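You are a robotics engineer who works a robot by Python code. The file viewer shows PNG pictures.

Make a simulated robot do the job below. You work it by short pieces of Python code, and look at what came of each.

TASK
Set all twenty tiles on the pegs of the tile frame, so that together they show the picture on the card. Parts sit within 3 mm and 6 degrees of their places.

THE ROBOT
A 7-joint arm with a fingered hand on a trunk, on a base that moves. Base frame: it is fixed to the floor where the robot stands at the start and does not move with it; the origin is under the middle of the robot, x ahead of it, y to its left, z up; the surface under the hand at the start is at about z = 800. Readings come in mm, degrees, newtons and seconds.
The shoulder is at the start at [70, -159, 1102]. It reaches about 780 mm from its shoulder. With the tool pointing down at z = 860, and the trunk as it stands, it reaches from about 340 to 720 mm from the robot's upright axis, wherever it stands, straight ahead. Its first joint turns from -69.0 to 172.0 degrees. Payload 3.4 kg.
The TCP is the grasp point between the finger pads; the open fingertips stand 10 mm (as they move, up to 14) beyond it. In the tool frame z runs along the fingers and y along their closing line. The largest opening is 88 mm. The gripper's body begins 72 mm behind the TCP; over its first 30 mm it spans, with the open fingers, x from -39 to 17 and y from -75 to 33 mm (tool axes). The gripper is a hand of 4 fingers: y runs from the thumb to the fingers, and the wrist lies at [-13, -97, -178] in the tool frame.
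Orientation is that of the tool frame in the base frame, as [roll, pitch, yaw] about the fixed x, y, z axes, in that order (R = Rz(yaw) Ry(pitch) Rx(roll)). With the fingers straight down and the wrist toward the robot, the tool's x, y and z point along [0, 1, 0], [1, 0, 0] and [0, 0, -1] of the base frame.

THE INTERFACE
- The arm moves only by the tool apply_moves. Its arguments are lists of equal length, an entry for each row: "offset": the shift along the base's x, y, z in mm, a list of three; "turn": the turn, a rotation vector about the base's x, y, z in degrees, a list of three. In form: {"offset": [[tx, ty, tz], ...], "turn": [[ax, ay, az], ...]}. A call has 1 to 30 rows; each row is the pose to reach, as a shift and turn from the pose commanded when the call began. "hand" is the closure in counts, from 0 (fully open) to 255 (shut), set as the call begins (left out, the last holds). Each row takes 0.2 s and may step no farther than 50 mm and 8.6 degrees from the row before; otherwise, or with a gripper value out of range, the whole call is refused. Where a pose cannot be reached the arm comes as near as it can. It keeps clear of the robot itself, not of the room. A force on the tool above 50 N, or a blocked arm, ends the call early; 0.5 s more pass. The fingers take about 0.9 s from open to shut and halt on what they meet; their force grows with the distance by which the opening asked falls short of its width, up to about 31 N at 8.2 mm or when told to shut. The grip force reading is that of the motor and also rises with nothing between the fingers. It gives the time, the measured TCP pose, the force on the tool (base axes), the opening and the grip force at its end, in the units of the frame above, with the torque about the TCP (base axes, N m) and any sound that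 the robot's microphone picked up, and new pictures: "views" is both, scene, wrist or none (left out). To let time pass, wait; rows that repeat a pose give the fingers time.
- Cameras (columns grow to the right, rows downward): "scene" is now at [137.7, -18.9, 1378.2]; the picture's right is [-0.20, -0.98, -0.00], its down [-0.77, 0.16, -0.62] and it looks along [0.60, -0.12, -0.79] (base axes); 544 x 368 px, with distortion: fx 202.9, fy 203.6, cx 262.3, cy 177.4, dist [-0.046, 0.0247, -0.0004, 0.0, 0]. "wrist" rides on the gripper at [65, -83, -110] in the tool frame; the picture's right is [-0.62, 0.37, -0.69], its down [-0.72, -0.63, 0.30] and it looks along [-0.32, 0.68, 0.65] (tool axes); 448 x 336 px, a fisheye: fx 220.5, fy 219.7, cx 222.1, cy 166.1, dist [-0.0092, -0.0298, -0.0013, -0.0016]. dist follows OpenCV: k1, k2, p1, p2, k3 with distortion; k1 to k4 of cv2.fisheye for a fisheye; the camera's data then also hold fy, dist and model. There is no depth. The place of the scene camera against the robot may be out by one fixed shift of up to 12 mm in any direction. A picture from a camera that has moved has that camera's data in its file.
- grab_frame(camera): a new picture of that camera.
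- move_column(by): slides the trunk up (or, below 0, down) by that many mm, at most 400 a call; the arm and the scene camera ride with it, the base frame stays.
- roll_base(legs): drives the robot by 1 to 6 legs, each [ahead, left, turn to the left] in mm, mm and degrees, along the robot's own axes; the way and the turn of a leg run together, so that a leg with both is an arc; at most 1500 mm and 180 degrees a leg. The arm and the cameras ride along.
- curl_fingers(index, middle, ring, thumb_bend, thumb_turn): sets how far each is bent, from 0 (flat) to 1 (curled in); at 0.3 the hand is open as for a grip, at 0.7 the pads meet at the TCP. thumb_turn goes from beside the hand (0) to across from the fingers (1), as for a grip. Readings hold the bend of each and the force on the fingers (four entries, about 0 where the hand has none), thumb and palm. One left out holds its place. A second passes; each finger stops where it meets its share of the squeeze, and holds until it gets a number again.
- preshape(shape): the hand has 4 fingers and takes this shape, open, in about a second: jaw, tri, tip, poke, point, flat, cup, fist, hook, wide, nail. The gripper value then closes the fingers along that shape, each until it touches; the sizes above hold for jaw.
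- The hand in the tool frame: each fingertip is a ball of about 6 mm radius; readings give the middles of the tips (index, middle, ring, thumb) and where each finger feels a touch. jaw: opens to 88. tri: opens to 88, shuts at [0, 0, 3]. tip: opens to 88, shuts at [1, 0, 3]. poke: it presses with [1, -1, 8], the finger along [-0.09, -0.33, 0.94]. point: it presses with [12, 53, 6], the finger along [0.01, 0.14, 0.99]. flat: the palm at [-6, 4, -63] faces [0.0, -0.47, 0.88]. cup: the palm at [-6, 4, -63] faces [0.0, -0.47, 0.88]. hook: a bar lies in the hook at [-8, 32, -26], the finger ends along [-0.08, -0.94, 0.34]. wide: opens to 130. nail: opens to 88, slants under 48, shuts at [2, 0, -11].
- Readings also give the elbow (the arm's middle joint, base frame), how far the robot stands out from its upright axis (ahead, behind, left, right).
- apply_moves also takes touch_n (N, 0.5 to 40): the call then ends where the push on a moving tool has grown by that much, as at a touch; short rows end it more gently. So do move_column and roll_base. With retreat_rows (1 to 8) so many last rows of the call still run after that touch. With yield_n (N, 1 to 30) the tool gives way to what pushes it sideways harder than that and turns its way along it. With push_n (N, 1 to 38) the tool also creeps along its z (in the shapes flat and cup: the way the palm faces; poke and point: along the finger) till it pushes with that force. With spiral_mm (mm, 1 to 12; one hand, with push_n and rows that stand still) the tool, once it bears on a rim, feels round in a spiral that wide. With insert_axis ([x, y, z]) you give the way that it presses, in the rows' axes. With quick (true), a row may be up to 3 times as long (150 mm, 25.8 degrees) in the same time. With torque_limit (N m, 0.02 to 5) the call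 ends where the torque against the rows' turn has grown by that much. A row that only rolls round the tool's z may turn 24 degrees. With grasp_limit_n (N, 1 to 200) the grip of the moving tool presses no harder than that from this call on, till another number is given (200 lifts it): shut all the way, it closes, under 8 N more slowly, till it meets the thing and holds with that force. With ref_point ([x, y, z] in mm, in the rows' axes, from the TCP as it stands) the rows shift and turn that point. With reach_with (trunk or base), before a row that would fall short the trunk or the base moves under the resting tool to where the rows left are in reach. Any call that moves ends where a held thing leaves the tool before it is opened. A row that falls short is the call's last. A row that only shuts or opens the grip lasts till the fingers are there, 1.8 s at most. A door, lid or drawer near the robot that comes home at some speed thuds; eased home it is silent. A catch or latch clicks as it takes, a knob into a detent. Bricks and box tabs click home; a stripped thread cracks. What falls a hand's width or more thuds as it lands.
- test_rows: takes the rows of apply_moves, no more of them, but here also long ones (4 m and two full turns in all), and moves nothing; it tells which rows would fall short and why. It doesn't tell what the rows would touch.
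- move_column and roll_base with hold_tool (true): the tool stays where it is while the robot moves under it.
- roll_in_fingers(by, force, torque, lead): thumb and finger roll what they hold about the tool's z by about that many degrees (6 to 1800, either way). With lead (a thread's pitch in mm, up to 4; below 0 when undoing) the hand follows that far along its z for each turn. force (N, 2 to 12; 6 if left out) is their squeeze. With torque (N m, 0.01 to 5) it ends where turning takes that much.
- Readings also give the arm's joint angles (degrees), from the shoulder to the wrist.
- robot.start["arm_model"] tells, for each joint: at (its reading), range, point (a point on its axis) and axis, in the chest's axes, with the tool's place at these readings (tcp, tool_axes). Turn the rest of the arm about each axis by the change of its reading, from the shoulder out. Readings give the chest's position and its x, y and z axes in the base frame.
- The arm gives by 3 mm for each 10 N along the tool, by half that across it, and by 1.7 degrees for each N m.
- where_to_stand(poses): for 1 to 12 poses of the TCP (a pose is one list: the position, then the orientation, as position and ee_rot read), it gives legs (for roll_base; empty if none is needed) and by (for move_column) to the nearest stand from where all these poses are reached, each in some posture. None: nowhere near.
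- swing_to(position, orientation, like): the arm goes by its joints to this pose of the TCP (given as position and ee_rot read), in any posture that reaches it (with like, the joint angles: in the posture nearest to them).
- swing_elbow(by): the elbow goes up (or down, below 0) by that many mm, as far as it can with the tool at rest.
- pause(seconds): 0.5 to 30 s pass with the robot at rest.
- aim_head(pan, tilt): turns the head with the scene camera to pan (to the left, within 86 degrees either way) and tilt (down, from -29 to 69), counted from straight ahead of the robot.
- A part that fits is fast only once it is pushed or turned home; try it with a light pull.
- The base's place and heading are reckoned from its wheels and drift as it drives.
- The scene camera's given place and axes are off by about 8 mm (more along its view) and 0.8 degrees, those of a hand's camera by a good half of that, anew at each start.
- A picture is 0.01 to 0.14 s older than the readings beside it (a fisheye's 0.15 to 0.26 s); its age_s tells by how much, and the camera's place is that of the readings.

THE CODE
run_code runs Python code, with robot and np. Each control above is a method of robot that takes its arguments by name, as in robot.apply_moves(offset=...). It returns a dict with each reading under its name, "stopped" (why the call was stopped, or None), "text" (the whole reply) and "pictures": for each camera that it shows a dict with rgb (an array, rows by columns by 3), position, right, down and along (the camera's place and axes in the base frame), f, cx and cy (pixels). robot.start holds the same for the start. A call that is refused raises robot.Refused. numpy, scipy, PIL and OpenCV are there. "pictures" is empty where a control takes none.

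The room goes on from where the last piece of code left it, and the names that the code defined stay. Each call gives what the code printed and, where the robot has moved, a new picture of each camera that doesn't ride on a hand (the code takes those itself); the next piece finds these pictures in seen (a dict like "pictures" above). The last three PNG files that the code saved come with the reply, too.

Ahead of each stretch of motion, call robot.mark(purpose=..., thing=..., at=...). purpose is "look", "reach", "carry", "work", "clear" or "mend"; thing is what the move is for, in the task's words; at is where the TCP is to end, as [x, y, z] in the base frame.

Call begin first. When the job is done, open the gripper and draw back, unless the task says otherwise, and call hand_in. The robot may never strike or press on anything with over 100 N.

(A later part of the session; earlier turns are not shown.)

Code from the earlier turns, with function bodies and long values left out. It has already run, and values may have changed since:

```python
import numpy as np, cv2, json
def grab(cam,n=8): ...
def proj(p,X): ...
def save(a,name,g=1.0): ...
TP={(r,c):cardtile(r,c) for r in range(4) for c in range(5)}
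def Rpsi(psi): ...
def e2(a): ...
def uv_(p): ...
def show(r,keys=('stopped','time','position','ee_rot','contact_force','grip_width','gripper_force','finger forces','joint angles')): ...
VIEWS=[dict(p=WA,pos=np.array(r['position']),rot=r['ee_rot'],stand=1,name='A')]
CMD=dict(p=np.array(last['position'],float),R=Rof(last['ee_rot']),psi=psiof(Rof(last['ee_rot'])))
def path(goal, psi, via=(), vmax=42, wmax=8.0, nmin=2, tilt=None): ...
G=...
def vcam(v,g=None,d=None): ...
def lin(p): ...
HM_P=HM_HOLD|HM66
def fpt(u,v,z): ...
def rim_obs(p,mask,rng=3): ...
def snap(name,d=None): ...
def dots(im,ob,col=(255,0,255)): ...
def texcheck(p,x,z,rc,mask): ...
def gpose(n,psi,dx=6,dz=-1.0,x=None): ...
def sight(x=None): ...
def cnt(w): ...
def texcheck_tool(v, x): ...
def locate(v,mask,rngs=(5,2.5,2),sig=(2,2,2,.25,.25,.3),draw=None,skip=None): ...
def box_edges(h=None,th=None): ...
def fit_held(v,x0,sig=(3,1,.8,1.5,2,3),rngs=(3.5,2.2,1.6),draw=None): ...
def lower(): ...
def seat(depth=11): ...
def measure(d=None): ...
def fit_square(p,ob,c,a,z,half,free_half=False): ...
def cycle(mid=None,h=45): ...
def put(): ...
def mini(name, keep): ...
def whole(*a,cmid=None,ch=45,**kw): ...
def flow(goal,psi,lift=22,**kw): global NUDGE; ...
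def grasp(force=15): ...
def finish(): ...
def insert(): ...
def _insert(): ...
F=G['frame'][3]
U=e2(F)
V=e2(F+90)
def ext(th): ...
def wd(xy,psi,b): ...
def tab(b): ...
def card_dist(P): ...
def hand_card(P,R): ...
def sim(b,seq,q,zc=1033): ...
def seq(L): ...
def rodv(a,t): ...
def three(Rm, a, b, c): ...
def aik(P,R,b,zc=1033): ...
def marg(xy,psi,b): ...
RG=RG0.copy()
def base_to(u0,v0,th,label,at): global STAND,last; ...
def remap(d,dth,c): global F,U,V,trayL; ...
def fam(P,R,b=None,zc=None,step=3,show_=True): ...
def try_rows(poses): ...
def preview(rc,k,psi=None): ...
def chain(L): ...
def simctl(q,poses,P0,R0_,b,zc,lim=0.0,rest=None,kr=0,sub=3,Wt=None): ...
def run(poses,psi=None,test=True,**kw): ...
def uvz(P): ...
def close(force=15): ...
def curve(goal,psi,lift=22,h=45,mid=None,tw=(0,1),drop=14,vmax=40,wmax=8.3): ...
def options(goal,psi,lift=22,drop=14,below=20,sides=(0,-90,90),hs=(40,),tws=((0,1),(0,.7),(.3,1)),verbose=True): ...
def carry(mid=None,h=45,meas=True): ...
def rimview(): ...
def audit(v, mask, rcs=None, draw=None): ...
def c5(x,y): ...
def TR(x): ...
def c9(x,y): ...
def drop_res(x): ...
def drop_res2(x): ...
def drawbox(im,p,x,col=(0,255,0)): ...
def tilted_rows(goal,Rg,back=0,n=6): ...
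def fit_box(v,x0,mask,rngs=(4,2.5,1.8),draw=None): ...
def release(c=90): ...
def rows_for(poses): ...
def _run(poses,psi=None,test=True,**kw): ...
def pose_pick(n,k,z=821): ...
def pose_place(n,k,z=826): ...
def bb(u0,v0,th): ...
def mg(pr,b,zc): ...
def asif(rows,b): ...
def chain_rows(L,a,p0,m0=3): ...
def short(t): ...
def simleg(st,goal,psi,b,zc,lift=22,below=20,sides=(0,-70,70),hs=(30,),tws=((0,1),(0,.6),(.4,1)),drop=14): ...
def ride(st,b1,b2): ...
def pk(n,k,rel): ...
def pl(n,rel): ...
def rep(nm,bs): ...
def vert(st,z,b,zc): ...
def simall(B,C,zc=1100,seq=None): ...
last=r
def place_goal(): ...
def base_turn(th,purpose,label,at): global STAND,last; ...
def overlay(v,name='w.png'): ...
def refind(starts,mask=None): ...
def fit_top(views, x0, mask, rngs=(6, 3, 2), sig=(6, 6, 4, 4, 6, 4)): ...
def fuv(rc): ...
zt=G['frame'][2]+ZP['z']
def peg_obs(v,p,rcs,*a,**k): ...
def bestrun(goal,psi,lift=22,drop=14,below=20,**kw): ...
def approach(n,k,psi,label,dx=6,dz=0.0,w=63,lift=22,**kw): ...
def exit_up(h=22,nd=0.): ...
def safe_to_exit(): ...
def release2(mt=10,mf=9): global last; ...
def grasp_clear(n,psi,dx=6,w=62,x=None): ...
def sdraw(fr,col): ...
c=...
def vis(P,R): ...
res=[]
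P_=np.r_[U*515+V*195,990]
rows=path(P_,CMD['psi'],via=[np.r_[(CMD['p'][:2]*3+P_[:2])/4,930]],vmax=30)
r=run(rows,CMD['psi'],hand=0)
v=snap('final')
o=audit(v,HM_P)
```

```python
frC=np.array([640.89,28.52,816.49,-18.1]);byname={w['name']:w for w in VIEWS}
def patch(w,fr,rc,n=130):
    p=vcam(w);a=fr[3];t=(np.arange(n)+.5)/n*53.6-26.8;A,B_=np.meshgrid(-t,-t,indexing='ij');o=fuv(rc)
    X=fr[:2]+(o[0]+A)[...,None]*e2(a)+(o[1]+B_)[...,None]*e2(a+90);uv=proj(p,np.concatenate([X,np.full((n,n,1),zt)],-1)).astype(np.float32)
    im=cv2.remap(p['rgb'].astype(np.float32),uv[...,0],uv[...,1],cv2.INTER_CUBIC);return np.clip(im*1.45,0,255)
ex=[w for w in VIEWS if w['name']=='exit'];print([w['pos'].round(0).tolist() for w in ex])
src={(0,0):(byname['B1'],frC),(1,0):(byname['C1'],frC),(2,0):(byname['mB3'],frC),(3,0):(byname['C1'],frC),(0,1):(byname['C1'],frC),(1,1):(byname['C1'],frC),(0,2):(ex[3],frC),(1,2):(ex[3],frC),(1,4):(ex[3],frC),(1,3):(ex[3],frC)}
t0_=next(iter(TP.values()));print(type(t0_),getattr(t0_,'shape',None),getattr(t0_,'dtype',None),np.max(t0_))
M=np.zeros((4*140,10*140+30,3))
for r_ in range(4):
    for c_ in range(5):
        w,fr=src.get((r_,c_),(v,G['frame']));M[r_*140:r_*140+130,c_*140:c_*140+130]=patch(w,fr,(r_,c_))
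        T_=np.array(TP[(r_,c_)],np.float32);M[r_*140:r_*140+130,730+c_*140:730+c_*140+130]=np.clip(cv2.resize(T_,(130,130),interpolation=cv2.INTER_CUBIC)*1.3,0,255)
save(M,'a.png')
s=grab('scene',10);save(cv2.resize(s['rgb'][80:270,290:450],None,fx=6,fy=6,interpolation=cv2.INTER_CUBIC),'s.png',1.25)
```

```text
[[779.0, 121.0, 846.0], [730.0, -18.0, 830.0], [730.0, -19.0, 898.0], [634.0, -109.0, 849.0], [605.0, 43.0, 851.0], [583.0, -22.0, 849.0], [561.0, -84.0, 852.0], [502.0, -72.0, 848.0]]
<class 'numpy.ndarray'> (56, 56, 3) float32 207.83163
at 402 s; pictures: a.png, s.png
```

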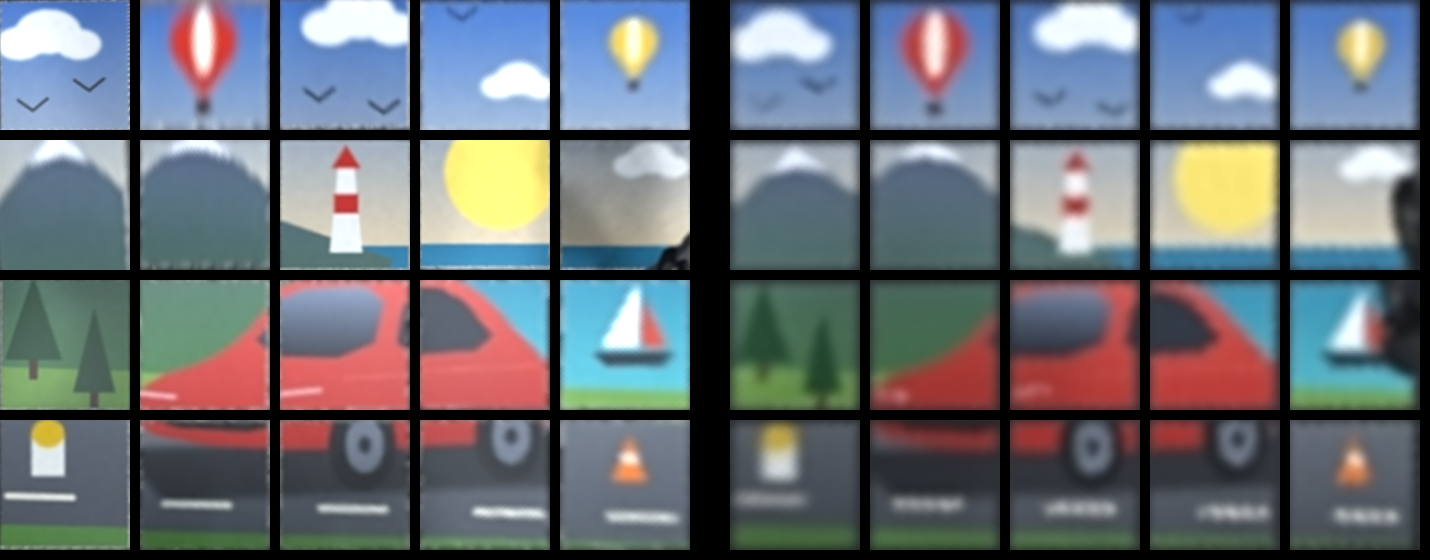

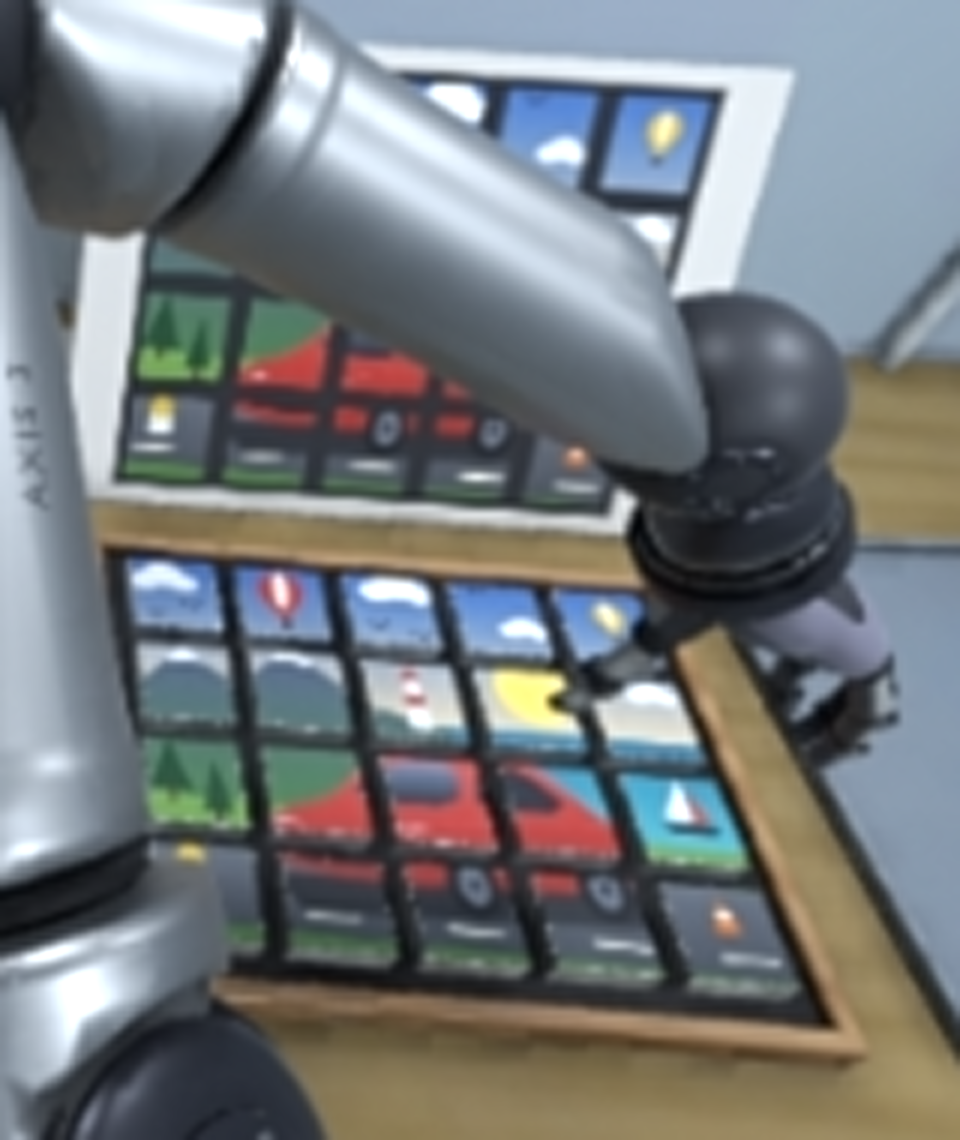

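Request:
hand_in()

```text
Handed in.
```

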